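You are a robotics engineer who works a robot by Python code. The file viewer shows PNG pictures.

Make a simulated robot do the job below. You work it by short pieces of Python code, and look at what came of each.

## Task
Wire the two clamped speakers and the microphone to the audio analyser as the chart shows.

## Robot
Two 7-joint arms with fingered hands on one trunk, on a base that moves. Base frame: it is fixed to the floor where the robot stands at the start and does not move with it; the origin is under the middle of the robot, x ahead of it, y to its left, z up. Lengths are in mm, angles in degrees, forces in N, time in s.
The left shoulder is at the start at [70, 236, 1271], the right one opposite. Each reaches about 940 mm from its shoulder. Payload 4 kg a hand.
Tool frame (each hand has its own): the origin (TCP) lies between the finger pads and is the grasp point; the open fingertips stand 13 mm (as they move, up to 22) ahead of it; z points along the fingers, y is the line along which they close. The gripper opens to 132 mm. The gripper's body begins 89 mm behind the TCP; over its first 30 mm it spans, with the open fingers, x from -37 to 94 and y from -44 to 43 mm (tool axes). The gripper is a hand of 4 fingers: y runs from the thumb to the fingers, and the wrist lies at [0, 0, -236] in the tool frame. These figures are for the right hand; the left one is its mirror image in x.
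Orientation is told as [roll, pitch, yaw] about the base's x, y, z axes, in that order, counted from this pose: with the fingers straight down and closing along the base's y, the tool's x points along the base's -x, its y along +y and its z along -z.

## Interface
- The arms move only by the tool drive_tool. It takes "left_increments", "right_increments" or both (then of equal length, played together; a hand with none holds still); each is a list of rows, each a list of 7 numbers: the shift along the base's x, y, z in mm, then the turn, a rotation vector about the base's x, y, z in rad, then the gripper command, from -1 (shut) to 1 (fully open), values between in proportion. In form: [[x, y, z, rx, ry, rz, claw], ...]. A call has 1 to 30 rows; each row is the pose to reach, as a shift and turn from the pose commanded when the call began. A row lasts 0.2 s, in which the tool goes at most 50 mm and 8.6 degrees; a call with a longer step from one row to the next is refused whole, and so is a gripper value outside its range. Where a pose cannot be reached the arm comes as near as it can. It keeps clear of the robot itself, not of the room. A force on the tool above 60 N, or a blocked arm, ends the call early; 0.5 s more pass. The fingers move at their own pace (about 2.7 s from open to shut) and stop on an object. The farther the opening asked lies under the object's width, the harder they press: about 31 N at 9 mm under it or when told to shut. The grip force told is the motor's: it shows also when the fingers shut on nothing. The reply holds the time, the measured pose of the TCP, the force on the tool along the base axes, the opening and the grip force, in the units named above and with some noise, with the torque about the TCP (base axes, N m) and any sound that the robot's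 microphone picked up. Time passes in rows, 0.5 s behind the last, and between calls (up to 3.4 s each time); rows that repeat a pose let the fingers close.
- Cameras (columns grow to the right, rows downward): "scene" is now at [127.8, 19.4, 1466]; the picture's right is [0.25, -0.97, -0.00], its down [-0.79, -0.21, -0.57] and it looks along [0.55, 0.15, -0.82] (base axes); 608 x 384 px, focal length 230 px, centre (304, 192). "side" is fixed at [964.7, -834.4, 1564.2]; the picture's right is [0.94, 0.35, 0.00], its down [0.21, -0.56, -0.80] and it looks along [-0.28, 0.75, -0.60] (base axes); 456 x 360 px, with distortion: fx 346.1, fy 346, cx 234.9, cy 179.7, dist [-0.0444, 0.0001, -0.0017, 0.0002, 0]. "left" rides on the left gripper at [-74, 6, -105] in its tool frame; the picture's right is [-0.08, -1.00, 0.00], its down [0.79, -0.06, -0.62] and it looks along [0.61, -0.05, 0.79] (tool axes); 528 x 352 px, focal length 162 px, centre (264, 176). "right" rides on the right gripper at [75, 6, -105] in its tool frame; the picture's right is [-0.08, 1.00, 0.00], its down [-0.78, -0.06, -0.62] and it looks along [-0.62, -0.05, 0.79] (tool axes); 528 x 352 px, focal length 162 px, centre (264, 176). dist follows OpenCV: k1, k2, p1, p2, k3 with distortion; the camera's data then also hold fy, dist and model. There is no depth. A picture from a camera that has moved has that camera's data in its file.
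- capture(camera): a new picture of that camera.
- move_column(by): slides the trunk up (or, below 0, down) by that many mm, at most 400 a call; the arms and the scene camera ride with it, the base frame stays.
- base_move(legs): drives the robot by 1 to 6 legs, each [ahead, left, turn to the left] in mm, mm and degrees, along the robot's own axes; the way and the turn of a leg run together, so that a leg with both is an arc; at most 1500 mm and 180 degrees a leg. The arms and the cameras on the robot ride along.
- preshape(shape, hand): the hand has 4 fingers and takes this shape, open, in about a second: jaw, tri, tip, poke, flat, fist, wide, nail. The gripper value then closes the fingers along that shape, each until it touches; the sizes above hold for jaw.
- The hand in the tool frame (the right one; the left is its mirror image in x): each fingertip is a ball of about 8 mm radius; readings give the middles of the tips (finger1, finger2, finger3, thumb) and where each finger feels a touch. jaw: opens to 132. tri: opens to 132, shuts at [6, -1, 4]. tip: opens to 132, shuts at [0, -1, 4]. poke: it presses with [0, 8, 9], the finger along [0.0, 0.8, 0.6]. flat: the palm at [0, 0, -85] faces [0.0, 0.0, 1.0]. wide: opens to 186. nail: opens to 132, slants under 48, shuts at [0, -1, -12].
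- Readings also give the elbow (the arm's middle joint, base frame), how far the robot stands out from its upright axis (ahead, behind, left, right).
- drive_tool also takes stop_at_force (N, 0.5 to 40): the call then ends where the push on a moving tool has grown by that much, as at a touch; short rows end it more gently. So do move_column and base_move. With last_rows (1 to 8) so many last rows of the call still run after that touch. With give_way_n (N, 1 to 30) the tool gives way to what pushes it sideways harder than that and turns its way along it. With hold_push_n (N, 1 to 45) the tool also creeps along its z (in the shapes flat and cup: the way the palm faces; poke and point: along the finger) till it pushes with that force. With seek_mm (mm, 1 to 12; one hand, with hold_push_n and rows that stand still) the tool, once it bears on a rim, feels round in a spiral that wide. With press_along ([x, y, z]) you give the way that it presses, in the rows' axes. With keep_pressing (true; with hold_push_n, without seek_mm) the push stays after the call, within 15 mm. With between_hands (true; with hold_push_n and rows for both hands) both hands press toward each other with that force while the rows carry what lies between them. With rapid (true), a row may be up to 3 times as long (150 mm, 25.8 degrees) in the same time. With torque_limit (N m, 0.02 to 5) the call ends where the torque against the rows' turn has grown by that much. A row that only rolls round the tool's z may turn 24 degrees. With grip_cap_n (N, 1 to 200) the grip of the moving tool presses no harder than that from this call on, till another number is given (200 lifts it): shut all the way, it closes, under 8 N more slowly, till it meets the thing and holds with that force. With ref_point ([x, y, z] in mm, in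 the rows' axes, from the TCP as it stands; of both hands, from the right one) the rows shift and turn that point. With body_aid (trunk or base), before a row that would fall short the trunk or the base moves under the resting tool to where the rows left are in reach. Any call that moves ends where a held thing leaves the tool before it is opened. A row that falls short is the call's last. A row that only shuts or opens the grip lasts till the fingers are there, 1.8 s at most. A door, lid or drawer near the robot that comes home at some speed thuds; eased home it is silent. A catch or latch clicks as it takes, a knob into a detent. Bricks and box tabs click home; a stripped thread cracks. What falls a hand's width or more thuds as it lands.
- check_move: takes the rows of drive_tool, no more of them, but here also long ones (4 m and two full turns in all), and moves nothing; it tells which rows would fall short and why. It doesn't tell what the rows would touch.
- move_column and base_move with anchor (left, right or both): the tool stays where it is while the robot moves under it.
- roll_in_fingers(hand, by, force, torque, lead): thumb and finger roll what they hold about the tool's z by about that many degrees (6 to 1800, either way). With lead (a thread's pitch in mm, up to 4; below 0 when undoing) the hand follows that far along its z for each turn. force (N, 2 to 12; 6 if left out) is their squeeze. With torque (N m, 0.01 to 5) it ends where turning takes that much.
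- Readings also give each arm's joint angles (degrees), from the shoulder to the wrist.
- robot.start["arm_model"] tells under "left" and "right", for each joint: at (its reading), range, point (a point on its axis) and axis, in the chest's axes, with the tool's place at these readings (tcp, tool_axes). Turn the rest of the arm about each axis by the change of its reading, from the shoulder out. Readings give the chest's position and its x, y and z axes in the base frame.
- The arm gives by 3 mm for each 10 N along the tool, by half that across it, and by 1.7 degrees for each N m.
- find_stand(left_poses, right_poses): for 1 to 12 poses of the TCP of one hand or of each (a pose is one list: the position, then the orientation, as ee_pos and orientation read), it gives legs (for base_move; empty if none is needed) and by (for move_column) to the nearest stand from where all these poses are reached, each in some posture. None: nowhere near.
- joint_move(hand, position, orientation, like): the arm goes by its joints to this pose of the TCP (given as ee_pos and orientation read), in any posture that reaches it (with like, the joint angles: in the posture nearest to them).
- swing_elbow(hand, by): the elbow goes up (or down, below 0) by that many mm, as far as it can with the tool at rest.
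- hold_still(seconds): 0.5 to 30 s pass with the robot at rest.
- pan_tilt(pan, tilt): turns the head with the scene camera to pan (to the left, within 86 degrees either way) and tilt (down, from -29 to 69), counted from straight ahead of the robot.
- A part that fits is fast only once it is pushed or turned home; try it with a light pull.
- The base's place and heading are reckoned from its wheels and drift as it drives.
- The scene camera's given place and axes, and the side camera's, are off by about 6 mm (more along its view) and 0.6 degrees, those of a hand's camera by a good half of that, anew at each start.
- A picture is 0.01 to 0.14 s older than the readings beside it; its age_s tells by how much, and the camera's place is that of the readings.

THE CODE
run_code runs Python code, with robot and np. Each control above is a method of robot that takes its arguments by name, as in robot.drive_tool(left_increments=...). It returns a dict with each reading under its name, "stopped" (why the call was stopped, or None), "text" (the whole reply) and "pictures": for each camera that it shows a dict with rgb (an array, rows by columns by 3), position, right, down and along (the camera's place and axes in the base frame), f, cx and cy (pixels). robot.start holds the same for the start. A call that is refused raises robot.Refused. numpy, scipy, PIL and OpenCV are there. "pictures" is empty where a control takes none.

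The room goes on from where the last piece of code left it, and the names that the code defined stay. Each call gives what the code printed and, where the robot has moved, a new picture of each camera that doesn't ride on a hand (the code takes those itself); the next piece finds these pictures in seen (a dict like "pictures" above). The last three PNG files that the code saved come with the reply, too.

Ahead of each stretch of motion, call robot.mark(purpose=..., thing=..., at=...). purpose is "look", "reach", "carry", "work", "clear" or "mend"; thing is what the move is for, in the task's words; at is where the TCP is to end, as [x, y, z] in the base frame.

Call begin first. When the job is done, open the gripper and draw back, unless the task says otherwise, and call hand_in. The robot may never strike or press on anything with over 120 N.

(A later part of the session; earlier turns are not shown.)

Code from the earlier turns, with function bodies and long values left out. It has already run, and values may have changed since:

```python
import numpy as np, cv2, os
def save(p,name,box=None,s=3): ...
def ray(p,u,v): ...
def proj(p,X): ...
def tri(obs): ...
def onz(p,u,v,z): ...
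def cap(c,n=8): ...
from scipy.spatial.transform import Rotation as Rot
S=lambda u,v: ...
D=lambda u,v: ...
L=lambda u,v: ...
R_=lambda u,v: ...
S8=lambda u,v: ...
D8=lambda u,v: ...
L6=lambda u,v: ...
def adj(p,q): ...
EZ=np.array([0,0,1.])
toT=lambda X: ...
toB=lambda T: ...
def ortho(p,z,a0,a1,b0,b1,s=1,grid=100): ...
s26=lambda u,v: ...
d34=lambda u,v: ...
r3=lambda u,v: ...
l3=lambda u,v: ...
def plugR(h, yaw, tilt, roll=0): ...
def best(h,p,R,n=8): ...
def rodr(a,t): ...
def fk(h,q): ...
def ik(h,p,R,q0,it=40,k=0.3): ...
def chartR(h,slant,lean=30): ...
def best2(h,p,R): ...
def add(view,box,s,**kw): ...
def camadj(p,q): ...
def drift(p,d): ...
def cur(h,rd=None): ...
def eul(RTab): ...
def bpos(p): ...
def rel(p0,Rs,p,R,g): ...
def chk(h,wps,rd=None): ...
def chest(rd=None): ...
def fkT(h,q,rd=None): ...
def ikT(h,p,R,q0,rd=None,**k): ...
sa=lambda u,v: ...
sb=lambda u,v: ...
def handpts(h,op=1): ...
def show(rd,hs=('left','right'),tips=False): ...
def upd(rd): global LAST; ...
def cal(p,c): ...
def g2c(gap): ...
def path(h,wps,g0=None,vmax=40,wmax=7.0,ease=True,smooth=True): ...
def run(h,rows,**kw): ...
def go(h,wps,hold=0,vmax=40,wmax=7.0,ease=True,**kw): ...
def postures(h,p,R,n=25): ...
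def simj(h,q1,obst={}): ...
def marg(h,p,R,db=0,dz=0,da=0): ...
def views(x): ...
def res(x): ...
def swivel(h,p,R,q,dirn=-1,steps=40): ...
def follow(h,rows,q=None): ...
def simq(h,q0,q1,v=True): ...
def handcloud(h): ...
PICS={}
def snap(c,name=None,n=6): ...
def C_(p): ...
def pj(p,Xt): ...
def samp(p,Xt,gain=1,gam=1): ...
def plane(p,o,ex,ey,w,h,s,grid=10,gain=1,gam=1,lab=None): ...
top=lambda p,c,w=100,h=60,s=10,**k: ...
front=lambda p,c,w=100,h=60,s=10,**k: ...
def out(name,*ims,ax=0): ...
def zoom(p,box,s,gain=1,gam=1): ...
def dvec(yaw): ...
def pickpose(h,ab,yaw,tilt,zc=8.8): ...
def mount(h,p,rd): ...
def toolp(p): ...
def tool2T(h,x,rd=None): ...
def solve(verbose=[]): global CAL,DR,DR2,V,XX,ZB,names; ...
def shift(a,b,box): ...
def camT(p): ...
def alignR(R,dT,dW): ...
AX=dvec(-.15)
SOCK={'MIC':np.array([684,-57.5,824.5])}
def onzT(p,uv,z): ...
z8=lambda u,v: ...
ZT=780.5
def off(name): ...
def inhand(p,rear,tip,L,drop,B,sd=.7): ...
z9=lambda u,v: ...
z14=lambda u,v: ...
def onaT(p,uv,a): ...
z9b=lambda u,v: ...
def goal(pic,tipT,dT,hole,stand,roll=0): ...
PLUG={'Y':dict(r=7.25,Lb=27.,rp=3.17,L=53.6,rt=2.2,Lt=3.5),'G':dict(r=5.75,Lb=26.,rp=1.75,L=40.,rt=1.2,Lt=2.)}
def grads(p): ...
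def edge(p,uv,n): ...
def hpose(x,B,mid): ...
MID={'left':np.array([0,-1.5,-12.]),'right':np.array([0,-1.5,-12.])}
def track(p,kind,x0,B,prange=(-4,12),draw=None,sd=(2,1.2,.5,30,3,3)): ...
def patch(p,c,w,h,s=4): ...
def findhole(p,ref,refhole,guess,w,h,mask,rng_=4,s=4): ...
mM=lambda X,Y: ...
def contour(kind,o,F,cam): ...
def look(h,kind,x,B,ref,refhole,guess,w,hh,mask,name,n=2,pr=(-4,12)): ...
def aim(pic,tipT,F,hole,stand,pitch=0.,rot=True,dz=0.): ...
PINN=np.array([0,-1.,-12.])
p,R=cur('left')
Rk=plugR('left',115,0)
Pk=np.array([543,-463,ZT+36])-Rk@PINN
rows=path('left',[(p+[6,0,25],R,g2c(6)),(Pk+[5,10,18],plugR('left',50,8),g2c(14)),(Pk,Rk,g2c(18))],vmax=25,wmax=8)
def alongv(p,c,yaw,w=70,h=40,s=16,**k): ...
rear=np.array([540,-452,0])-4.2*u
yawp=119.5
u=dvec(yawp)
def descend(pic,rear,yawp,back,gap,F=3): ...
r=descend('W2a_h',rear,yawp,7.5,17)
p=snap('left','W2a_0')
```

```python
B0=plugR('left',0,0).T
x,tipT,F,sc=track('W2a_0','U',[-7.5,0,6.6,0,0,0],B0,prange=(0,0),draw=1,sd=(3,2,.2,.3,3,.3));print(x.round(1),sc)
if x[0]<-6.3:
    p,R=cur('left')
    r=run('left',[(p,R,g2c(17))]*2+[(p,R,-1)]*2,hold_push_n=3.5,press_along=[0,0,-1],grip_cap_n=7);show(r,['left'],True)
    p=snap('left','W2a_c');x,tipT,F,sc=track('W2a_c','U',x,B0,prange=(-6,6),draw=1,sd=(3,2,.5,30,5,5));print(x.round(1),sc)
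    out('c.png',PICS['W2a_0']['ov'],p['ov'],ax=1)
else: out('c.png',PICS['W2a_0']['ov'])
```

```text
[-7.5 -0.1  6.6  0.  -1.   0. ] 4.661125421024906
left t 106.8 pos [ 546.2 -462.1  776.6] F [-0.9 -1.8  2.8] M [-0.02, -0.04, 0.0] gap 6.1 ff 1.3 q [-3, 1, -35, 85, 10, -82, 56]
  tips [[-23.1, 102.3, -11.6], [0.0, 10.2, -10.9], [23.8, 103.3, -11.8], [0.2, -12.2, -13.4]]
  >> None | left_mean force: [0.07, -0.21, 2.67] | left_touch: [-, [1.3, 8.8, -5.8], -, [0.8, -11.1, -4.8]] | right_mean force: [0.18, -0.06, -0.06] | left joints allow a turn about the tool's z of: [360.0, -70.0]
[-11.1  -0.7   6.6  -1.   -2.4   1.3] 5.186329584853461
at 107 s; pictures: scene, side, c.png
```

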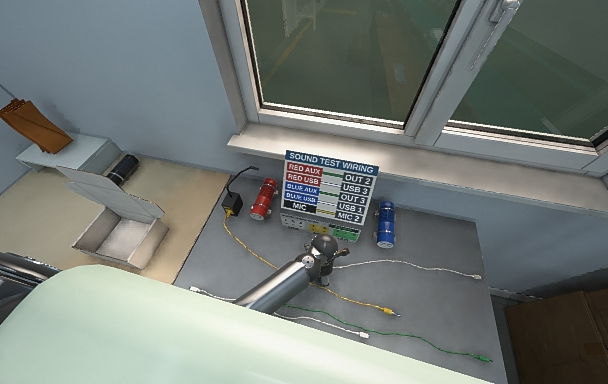

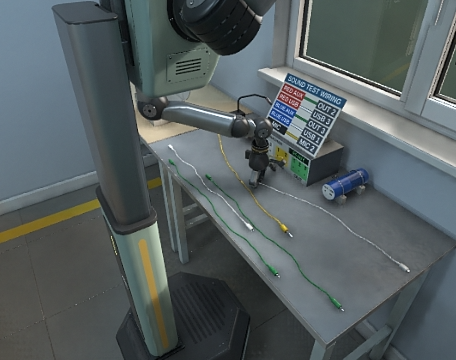

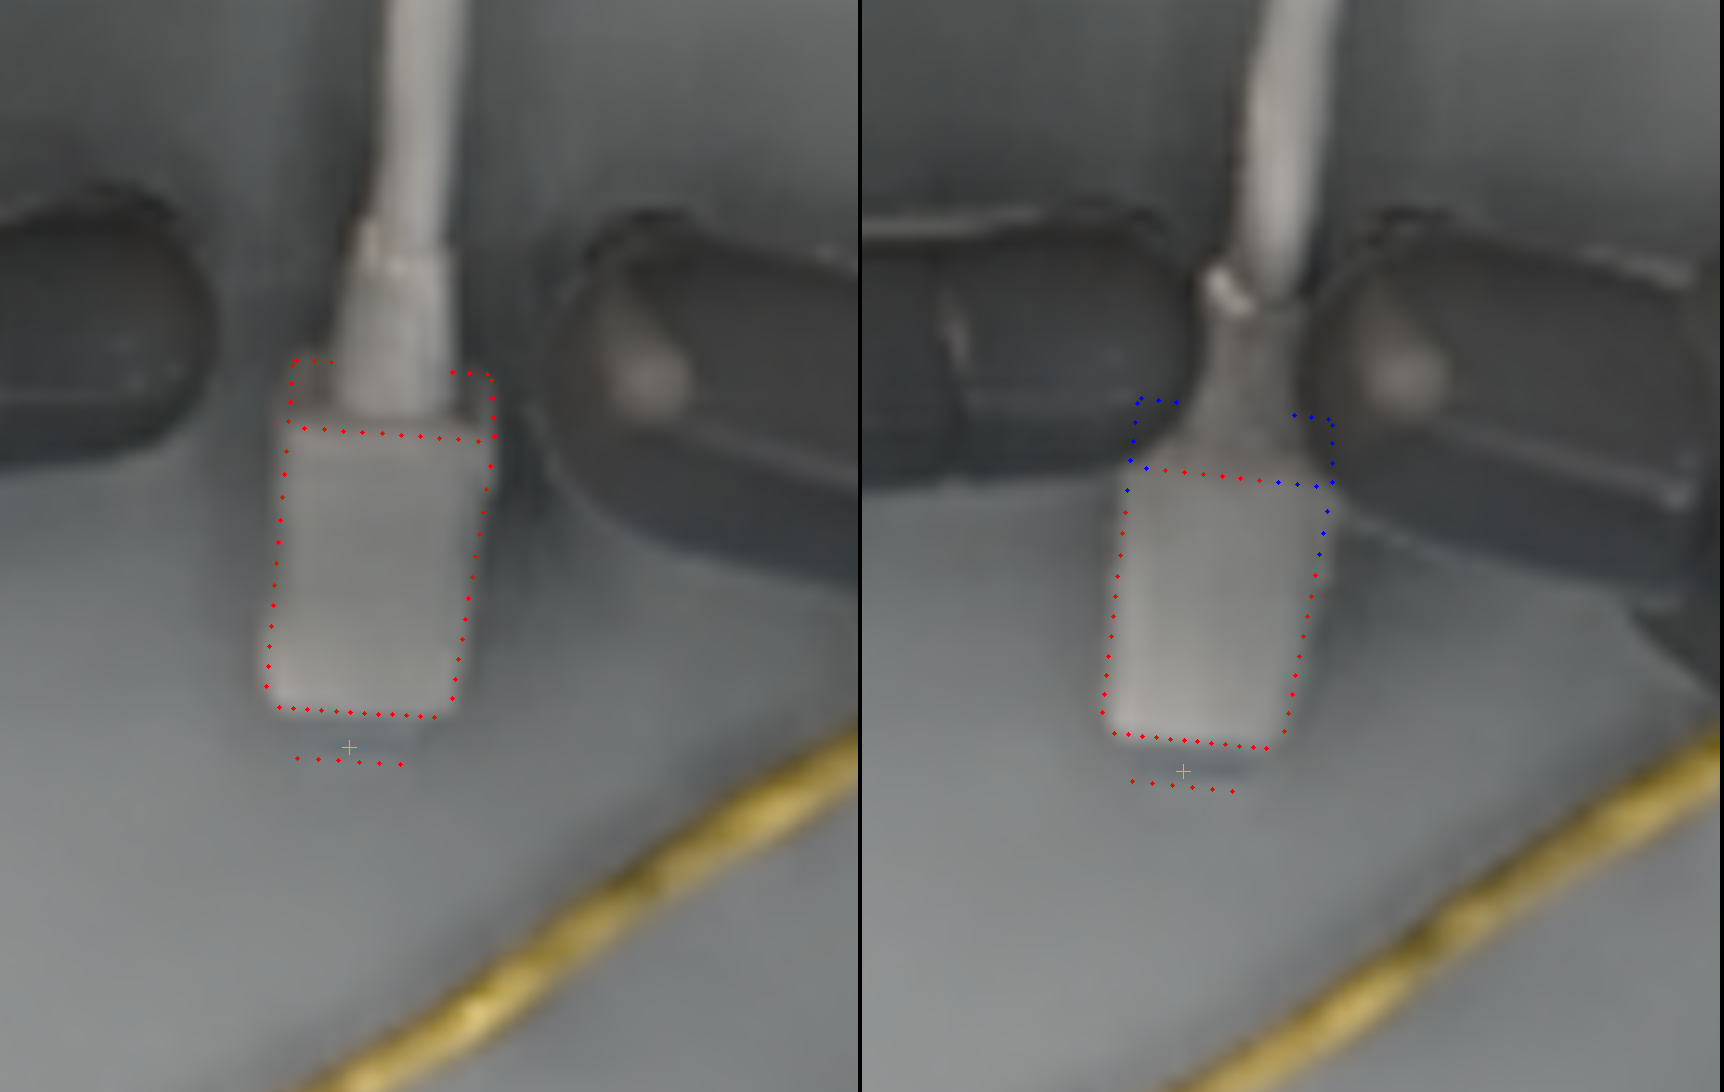

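```python
p,R=cur('left')
r=run('left',[(p,R,-1)]*3,grip_cap_n=15);show(r,['left'],True)
p=snap('left','W2a_c2');x,tipT,F,sc=track('W2a_c2','U',x,B0,prange=(-6,6),draw=1,sd=(3,2,2,30,5,5));print(x.round(1),sc)
out('c.png',p['ov'])
```

```text
left t 107.7 pos [ 547.9 -462.   776.9] F [1.  2.4 3.6] M [0.2, -0.31, 0.02] gap 2.1 ff 12.3 q [-3, 1, -36, 85, 10, -82, 56]
  tips [[-23.4, 99.3, -9.3], [-0.1, 7.3, -12.0], [22.7, 99.3, -7.9], [-0.2, -11.5, -13.2]]
  >> None | left_mean force: [0.16, 0.75, 3.14] | left_touch: [[-23.1, 98.3, -1.4], [1.6, 1.4, -8.7], [23.6, 98.3, -2.1], [0.8, -4.1, -10.2]] | right_mean force: [-0.26, 0.61, 0.19] | left joints allow a turn about the tool's z of: [360.0, -70.0]
[-10.1   0.7   4.8  -1.6  -3.4   5.5] 5.1244062202548
at 108 s; pictures: scene, side, c.png
```

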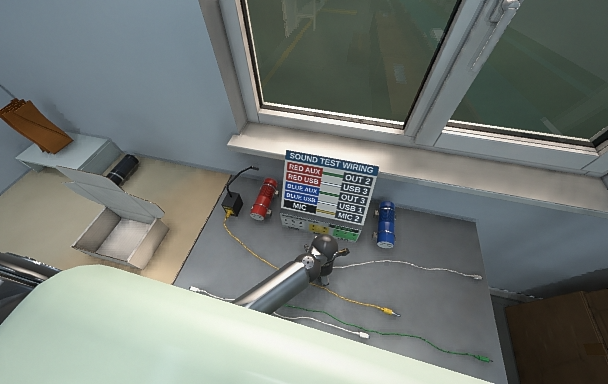

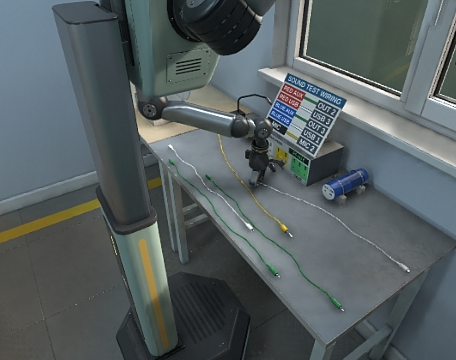

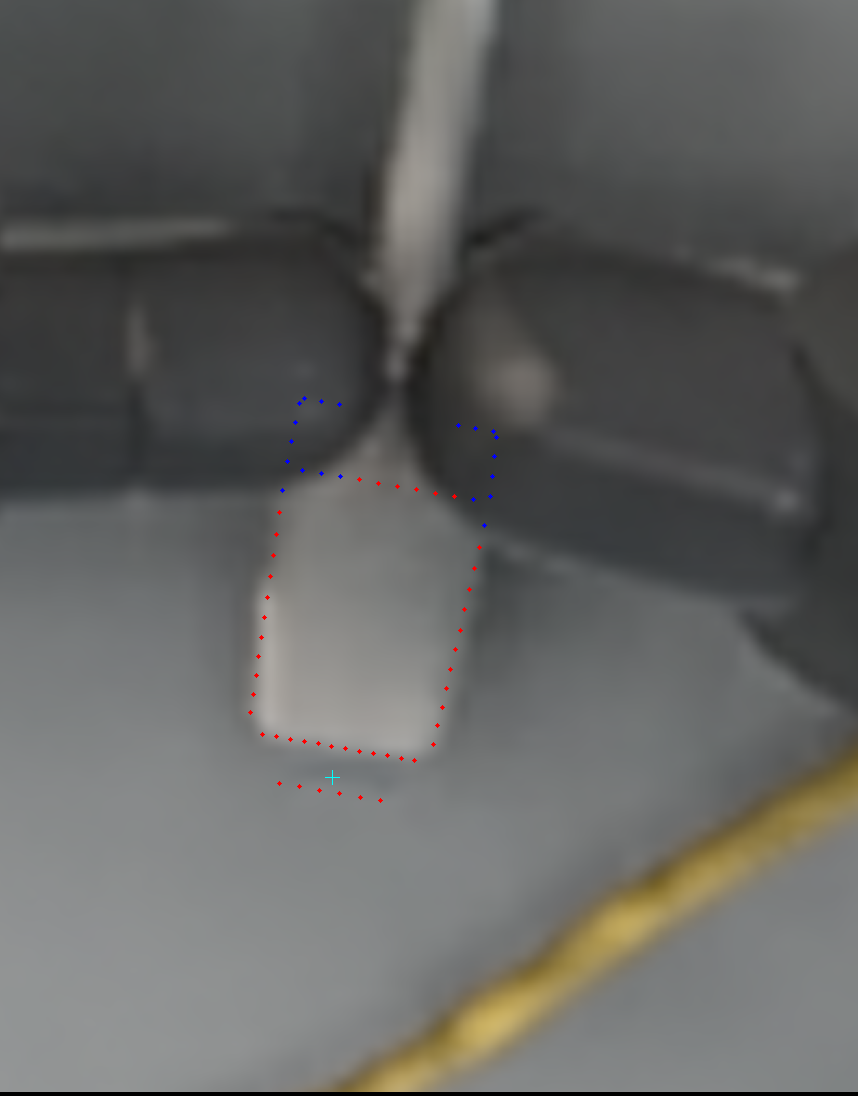

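```python
XU=x.copy()
p,R=cur('left')
robot.mark(purpose='carry',thing='white cable plug to the red speaker USB socket',at=bpos((645,-191,815)))
rows=path('left',[(p+[-2,4,16],R,-1),(p+[-8,50,42],plugR('left',95,0),-1)],vmax=14,wmax=6)
r=run('left',rows,grip_cap_n=22);show(r,['left'],True)
p=snap('left','W2a_l');x,tipT,F,sc=track('W2a_l','U',XU,B0,prange=(-12,12),draw=1,sd=(3,2,2,30,5,5));print(x.round(1),sc)
out('c.png',p['ov'],zoom(snap('side',None,10),(235,145,285,200),19),ax=1)
```

```text
left t 110.3 pos [ 538.8 -410.6  815.8] F [ 0.6 -0.1 -0.3] M [-0.02, -0.01, -0.02] gap 0.0 ff 21.6 q [-8, 4, -26, 98, -4, -89, 36]
  tips [[-23.4, 80.6, 3.9], [0.1, 6.5, -11.0], [23.3, 77.8, 3.2], [-0.4, -10.2, -13.3]]
  >> None | left_touch: [-, [1.4, 3.1, -7.3], -, [2.1, -2.1, -8.3]] | left joints allow a turn about the tool's z of: [280.0, -210.0]
[-8.7  0.   3.5 -0.6 -4.2  5.8] 3.6212404664436364
at 110 s; pictures: scene, side, c.png
```

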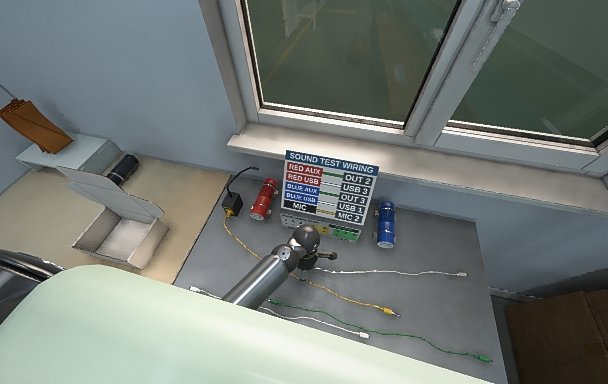

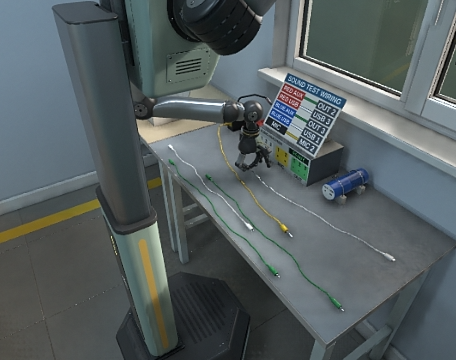

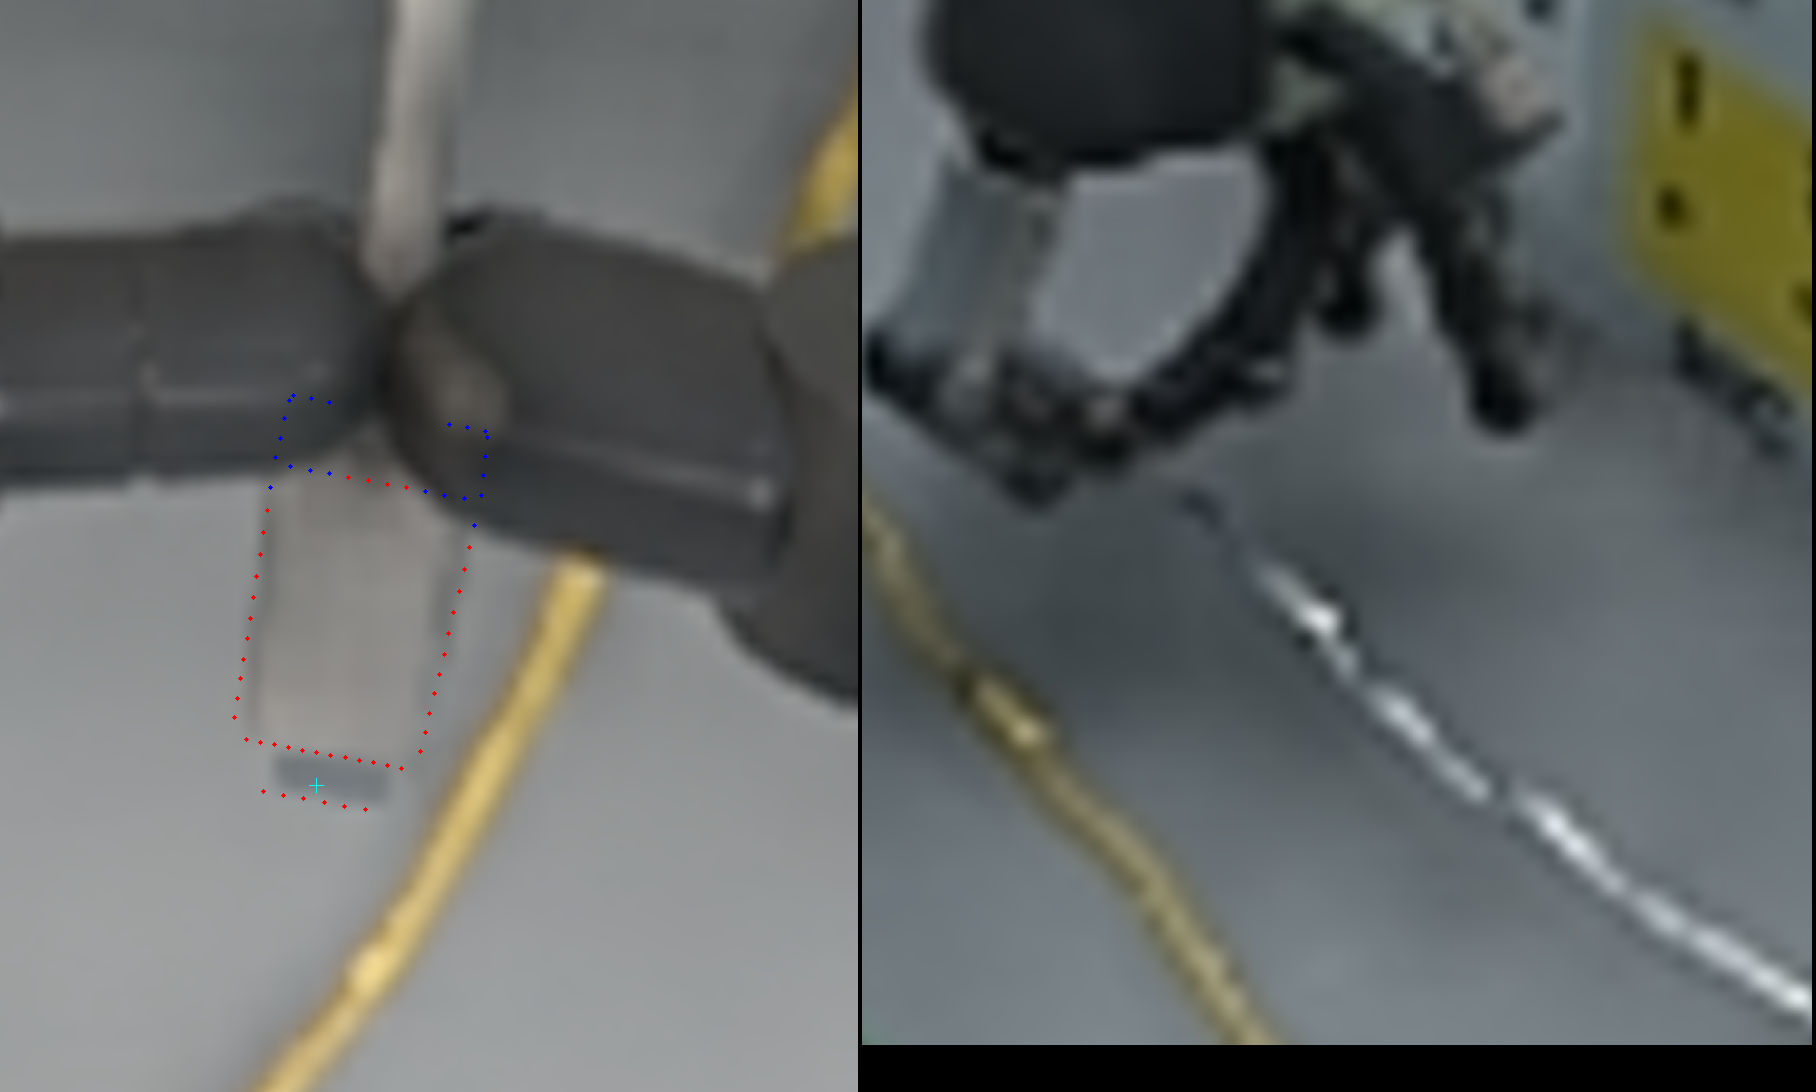

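```python
XU=np.array([-9.5,.3,4.8,-1,-3.4,4.])
o,F=hpose(XU,B0,MID['left']);tipT=o+31*F[:,0]
Ri=F.T.copy();Ri=rodr(EZ,np.radians(-.15))@Ri
Pi=SOCK['RUSB']-AX*25-Ri@tipT;print(Pi,np.degrees(Rot.from_matrix(Ri@plugR('left',0,0).T).as_rotvec()))
rows=path('left',[((545,-290,830),plugR('left',55,0),-1),((575,-205,824),plugR('left',12,0),-1),(Pi,Ri,-1)],vmax=22,wmax=7)
print(len(rows),chk('left',[(p,R) for p,R,g in rows]+[(Pi+AX*33,Ri)]).split('\n')[0])
H=np.array([(handcloud('left')@R.T+p)[:,0].max() for p,R,g in rows]);print(H.round())
r=run('left',rows);show(r,['left'],True)
p=snap('left','RUSB_25',10);save(p,'b.png',None,2.5)
def enh(im,lo=2,hi=99.5):
    a,b=np.percentile(im,[lo,hi]);return np.clip((im.astype(float)-a)/(b-a)*255,0,255).astype(np.uint8)
out('a.png',enh(zoom(p,(225,165,300,260),13)))
```

```text
[ 615.3 -193.1  814.4] [-4.  -0.9  3.3]
16 every row is in reach
[651. 652. 655. 656. 656. 655. 653. 652. 650. 646. 642. 636. 632. 638. 651. 656.]
left t 114.0 pos [ 615.  -196.7  815.9] F [-0.5 -0.7 -0.1] M [0.04, 0.01, 0.01] gap 0.0 ff 22.5 q [2, -1, 24, 87, -57, -87, -53]
  tips [[-23.1, 77.8, 3.5], [0.1, 6.5, -11.0], [23.3, 77.8, 3.2], [-0.4, -10.2, -13.3]]
  >> None | left_touch: [-, [1.7, 1.6, -6.9], -, [3.1, -3.2, -8.2]] | left joints allow a turn about the tool's z of: [180.0, -280.0]
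at 114 s; pictures: scene, side, b.png, a.png
```

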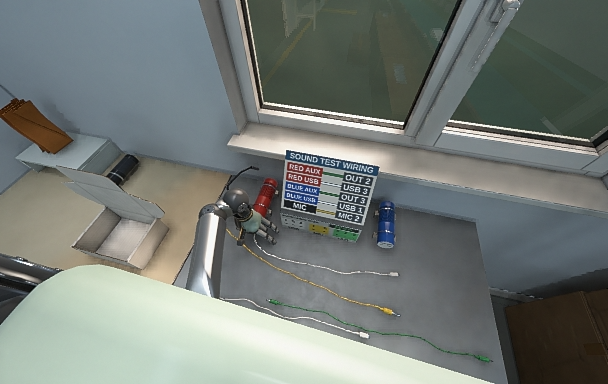

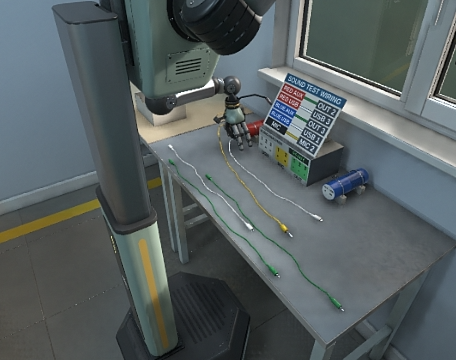

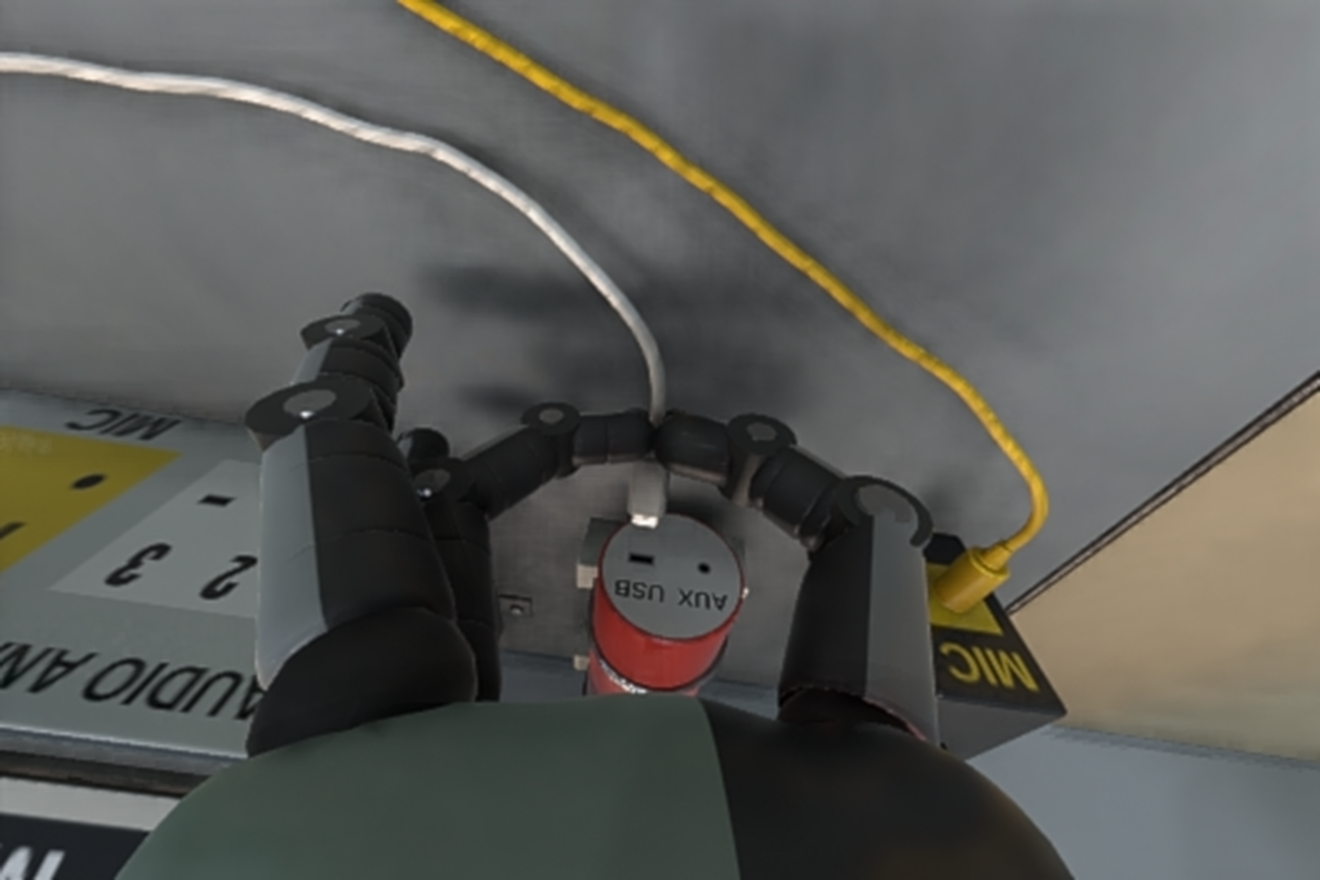

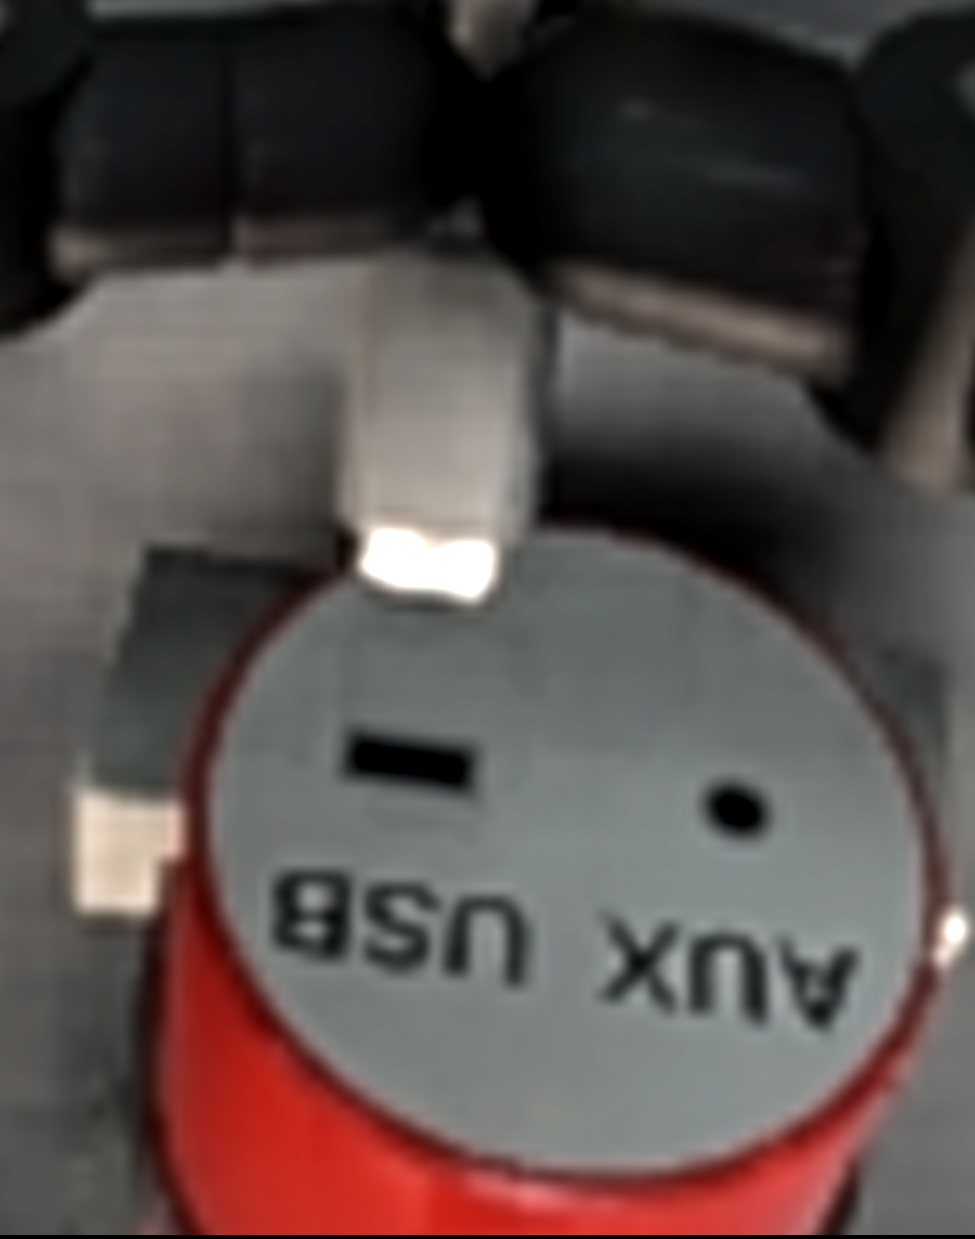

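```python
_c1=contour
def contour(kind,o,F,cam):
    if kind!='U': return _c1(kind,o,F,cam)
    m=PLUG['U'];P_=[];T_=[];W=[]
    def line(a,b,n,w):
        a=o+F@np.array(a,float);b=o+F@np.array(b,float);t=np.linspace(.08,.92,n)[:,None]
        P_.append(a+(b-a)*t);T_.append(np.tile((b-a)/np.linalg.norm(b-a),(n,1)));W.append([w]*n)
    w,t,Lb,ws,ts,L=m['w'],m['t'],m['Lb'],m['ws'],m['ts'],m['L']
    for sg in(1,-1):
        line([0,sg*w,t-1.1],[Lb,sg*w,t-1.1],14,1);line([0,sg*(w-1.2),t],[Lb,sg*(w-1.2),t],8,.25);line([L-3.5,sg*ws,ts*.5],[L,sg*ws,ts*.5],3,.8)
        line([0,sg*w,t-1],[0,sg*w,-t+1],3,.7);line([0,sg*w,-t],[0,sg*3.5,-t],3,.5)
    line([Lb,-w+1,t],[Lb,w-1,t],12,1.2);line([0,-w+1,t],[0,w-1,t],10,.5);line([L,-ws,ts],[L,ws,ts],8,.6)
    return np.vstack(P_),np.vstack(T_),np.concatenate(W)
ims=[]
for n,x0,sd in[('W2a_0',[-7.5,0,6.6,0,0,0],(3,2,.2,30,5,5)),('W2a_l',XU,(2,2,.3,30,5,5)),('RUSB_25',XU,(2,2,.3,30,5,5))]:
    x,tipT,F,sc=track(n,'U',x0,B0,prange=(-6,9),draw=1,sd=sd);print(n,x.round(1),round(sc,2),proj(camT(PICS[n]),tipT));ims.append(PICS[n]['ov'][260:950,130:630])
out('a.png',*ims,ax=1)
def darkc(p,guess,w=16,h=10,s=10):
    I,X,Y=patch(PICS[p] if isinstance(p,str) else p,guess,w,h,s);g=I.mean(2);bg=np.percentile(g,75);m=np.clip((bg-g)/(bg-g.min())-.35,0,None)
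    cx,cy=(m*X).sum()/m.sum(),(m*Y).sum()/m.sum();a=(m*(X-cx)**2).sum();b=(m*(X-cx)*(Y-cy)).sum();c=(m*(Y-cy)**2).sum()
    k=(bg-g)/(bg-g.min())>.5
    return np.array(guess,float)+[0,-cx,cy],round(float(np.degrees(.5*np.arctan2(2*b,a-c))),1),(round(float(np.ptp(X[k])),1),round(float(np.ptp(Y[k])),1))
for g in['RUSB','RAUX']: print(g,darkc('RUSB_25',SOCK[g]),darkc('MIC_30',SOCK[g]))
pt,Rt=toolp('RUSB_25');print(pt+Rt@tipT,np.degrees(Rot.from_matrix(Rt@F).as_euler('ZYX')))
```

```text
W2a_0 [-7.4 -0.1  6.6  0.  -0.8  0.5] 4.33 [259.  205.4]
W2a_l [-9.4 -0.4  4.7  0.4 -2.8  4.9] 3.64 [256.9 208.6]
RUSB_25 [-9.8 -0.2  4.8  0.7 -2.2  7.2] 6.07 [257.5 209.1]
RUSB (array([ 680.6, -191.1,  821.9]), -0.0, (9.0, 2.9)) (array([ 680.6, -191.2,  821.3]), 0.0, (9.0, 2.9))
RAUX (array([ 680.6, -165. ,  821.9]), -12.4, (3.6, 3.3)) (array([ 680.6, -165.1,  821.3]), 18.7, (3.9, 3.6))
[ 653.9 -192.8  825.3] [ 1.2 -1.6  3. ]
at 114 s; pictures: a.png
```

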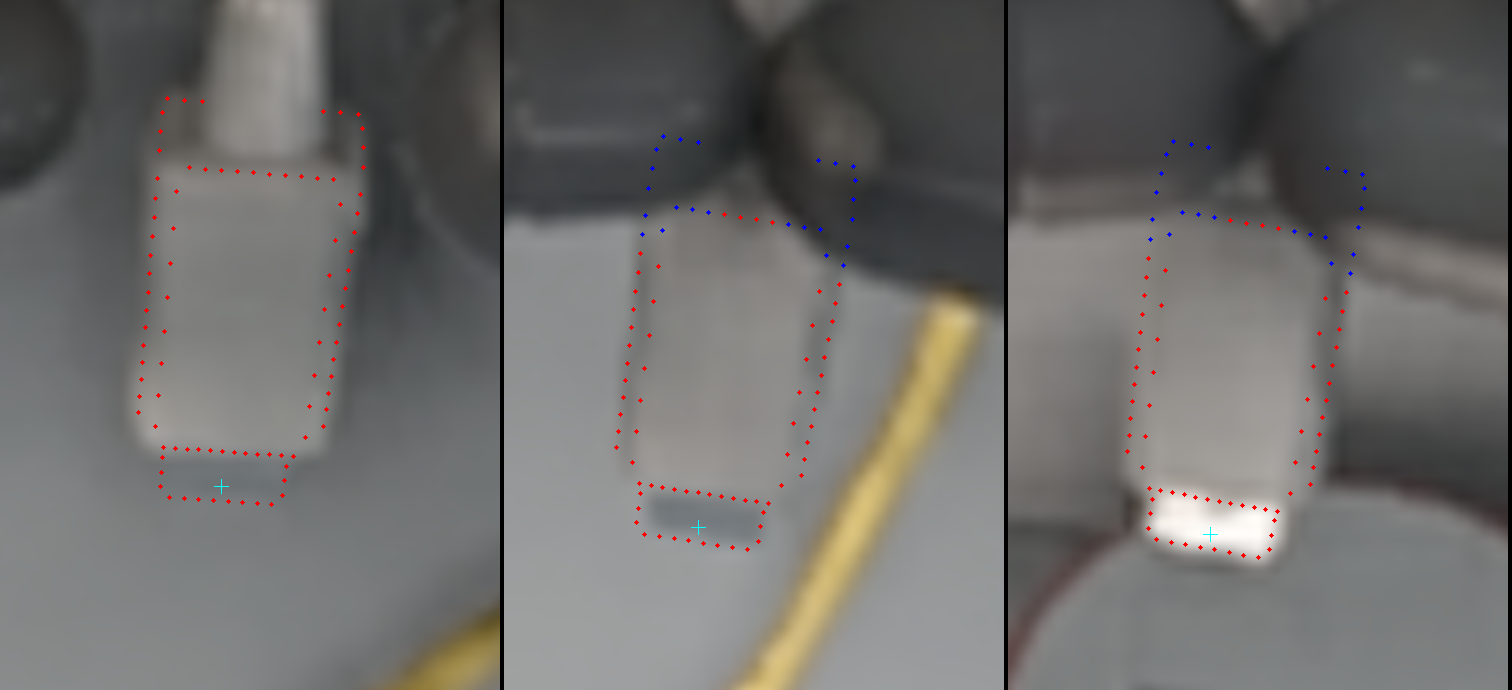

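```python
import inspect
print(cur('left')); print(x,tipT,F,B0,MID); print(PLUG); print(SOCK)
```

```text
(array([ 615. , -196.7,  815.9]), array([[ 1. ,  0.1,  0. ],
       [ 0.1, -1. , -0.1],
       [ 0. ,  0.1, -1. ]]))
[-9.8 -0.2  4.8  0.7 -2.2  7.2] [40.8  0.3 -7.7] [[ 1.   0.  -0. ]
 [ 0.  -1.   0.1]
 [-0.  -0.1 -1. ]] [[ 1.  0.  0.]
 [ 0. -1.  0.]
 [ 0.  0. -1.]] {'left': array([  0. ,  -1.5, -12. ]), 'right': array([  0. ,  -1.5, -12. ])}
{'Y': {'r': 7.15, 'Lb': 25.3, 'rp': 3.0, 'L': 53.4, 'rt': 2.3, 'Lt': 3.5}, 'G': {'r': 5.75, 'Lb': 26.0, 'rp': 1.75, 'L': 40.0, 'rt': 1.2, 'Lt': 2.0}, 'U': {'w': 6.1, 't': 3.2, 'Lb': 24.0, 'ws': 4.2, 'ts': 1.3, 'L': 31.0}}
{'MIC': array([684. , -57.5, 815.5]), 'RAUX': array([ 680.6, -165. ,  821.5]), 'RUSB': array([ 680.6, -191. ,  821.5]), 'USB1': array([ 680.6, -298.6,  824.3]), 'USB3': array([ 680.6, -358.6,  824.3]), 'MIC2': array([ 680.6, -450.5,  824. ]), 'OUT2': array([ 680.6, -527. ,  824. ]), 'OUT3': array([ 680.6, -557. ,  824. ]), 'BAUX': array([ 680.6, -663. ,  821.8]), 'BUSB': array([ 680.6, -689. ,  821.8])}
at 114 s; pictures: none, as the robot has not moved
```

```python
p=PICS['RUSB_25']
from PIL import Image
Image.fromarray(p['ov']).save('ov.png')
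Image.fromarray(zoom(p,(200,110,340,240),7,gam=.6)).save('z.png')
```

```text
at 114 s; pictures: ov.png, z.png
```

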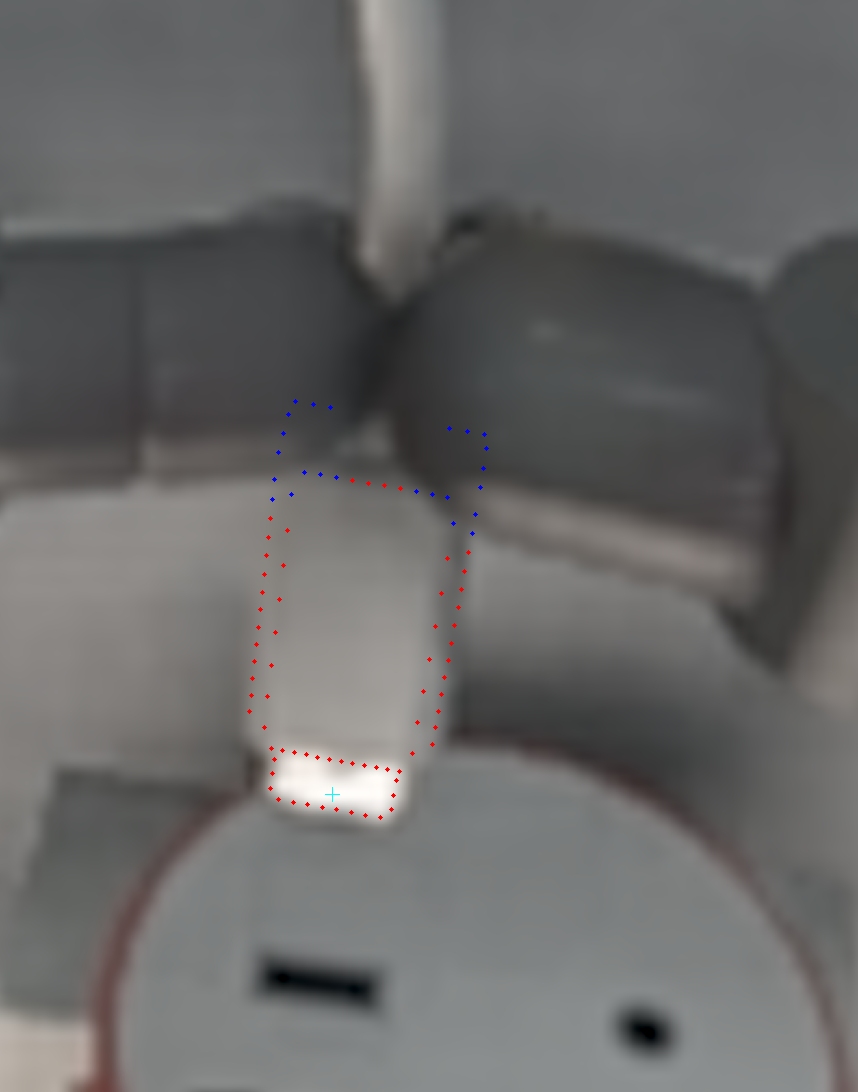

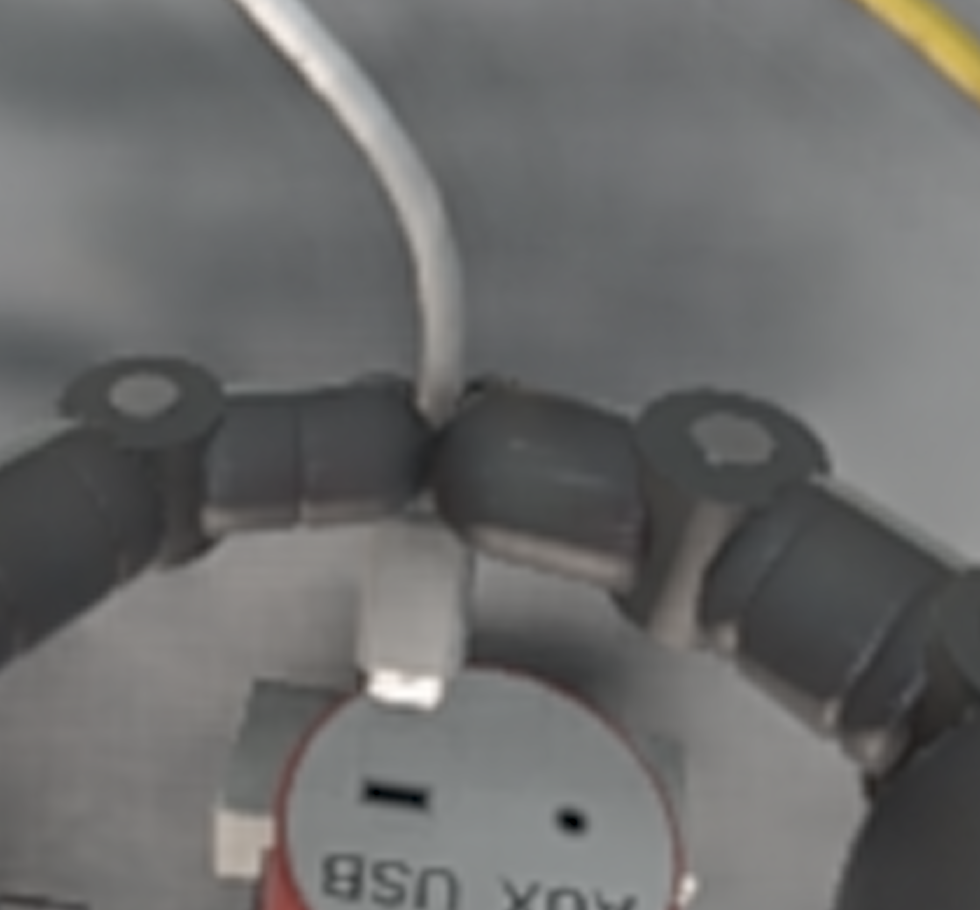

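```python
def aimF(pic,tipT,F,hole,stand,pitch=0.,roll=0.,dz=0.,db=0.,k=1.):
    h=PICS[pic]['kind'];pt,Rt=toolp(pic)
    d=AX*np.cos(np.radians(pitch))+EZ*np.sin(np.radians(pitch));l=np.cross(EZ,AX);l/=np.linalg.norm(l)
    W=rodr(d,np.radians(roll))@np.stack([d,l,np.cross(d,l)],1)
    Rg=W@F.T;Rg=Rot.from_rotvec(k*Rot.from_matrix(Rg@Rt.T).as_rotvec()).as_matrix()@Rt
    Pg=hole-AX*stand+[0,db,dz]-Rg@tipT;p,R=cur(h)
    print('shift',(Pg-pt).round(2).tolist(),'turn',np.degrees(Rot.from_matrix(Rg@Rt.T).as_rotvec()).round(1).tolist())
    return p+Pg-pt,Rg@Rt.T@R
def rep(pic,tipT,F,hole):
    pt,Rt=toolp(pic);tip=pt+Rt@tipT;W=Rt@F
    print(pic,'tip-hole',(tip-hole).round(2).tolist(),'yaw %.1f pitch %.1f roll %.1f'%(np.degrees(W[1,0]-AX[1]),np.degrees(W[2,0]),np.degrees(np.arctan2(W[2,1],W[2,2]))))
hole,ang,sz=darkc('RUSB_25',SOCK['RUSB']);print(hole,ang,sz)
rep('RUSB_25',tipT,F,hole)
P,R=aimF('RUSB_25',tipT,F,hole,3.5,pitch=.5,roll=.7)
robot.mark(purpose='carry',thing='white USB plug to the red speaker USB socket',at=bpos(P))
r=go('left',[(P,R,-1)],vmax=9,hold=1);show(r,['left'],True)
p=snap('left','RUSB_3',4);x,tipT,F,sc=track(p,'U',x,B0,prange=(-3,5),draw=1);print(x,sc)
hole,ang,sz=darkc('RUSB_3',hole,w=14,h=6);print(hole,ang,sz);rep('RUSB_3',tipT,F,hole)
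out('z.png',p['ov'],zoom(p,(232,148,298,232),13,gam=.6),ax=1)
```

```text
[ 680.6 -191.1  821.9] -0.0 (9.0, 2.9)
RUSB_25 tip-hole [-26.74, -1.71, 3.41] yaw 1.4 pitch 1.6 roll 3.0
shift [23.04, 2.41, -2.57] turn [-2.3, 1.0, -1.4]
left t 115.5 pos [ 639.9 -191.9  813.2] F [0.2 0.3 0.1] M [0.02, 0.0, -0.03] gap 0.0 ff 22.2 q [8, 0, 27, 79, -58, -88, -56]
  tips [[-23.1, 77.8, 3.5], [0.1, 6.5, -11.0], [23.3, 77.8, 3.2], [-0.4, -10.2, -13.3]]
  >> None | left_touch: [-, [1.4, 2.3, -6.8], -, [2.6, -2.9, -7.4]] | left joints allow a turn about the tool's z of: [180.0, -290.0]
[-10.2  -0.7   4.8   0.9  -1.1   8.8] 5.994674559466945
[ 680.6 -190.9  823.1] -1.5 (10.0, 4.0)
RUSB_3 tip-hole [-1.49, 1.13, -1.26] yaw 0.8 pitch 0.5 roll 2.1
at 116 s; pictures: scene, side, z.png
```

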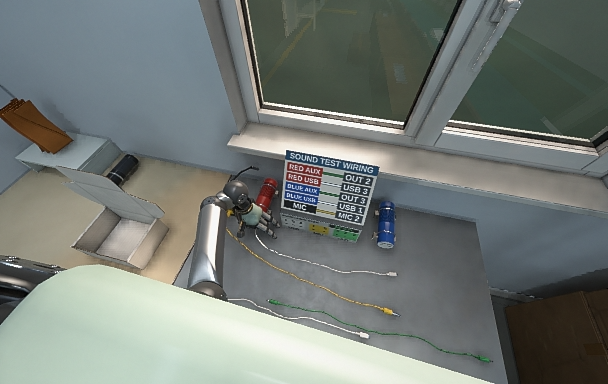

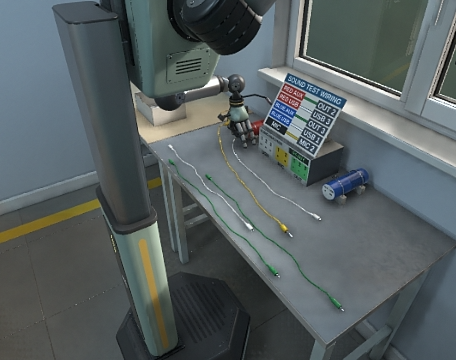

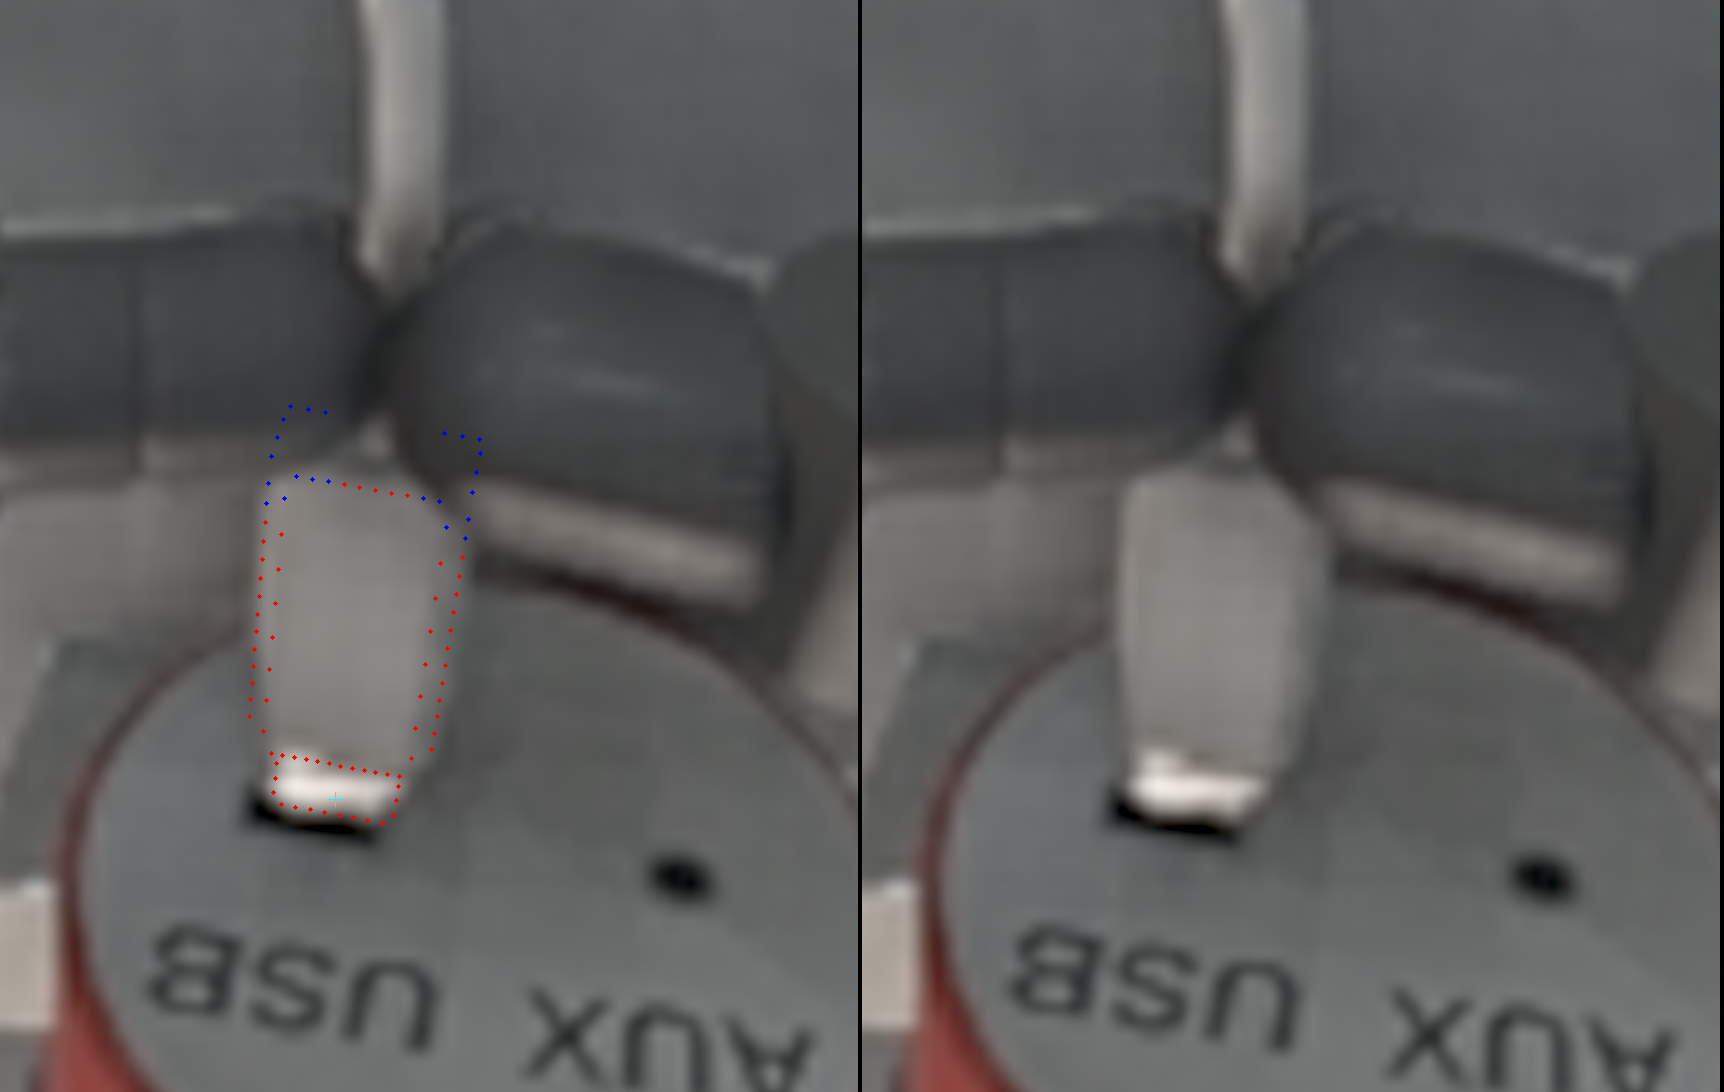

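```python
refhole=np.array([680.6,-191.1,821.9])
mk=lambda X,Y:((Y>4)|(X<-9))&(np.hypot(X+13,Y-0)<28)
hole,cs=findhole('RUSB_3','RUSB_25',refhole,refhole,80,44,mk);print(hole,cs)
rep('RUSB_3',tipT,F,hole)
print(darkc('RUSB_3',SOCK['RAUX'],10,10),darkc('RUSB_25',SOCK['RAUX'],10,10))
out('z.png',front(PICS['RUSB_3'],hole,40,24,24),front(PICS['RUSB_25'],refhole,40,24,24))
```

```text
[ 680.6 -191.2  822.6] 0.900719404220581
RUSB_3 tip-hole [-1.49, 1.48, -0.74] yaw 0.8 pitch 0.5 roll 2.1
(array([ 680.6, -165.3,  822.6]), -7.5, (4.0, 3.5)) (array([ 680.6, -165. ,  821.9]), -12.4, (3.7, 3.3))
at 116 s; pictures: z.png
```

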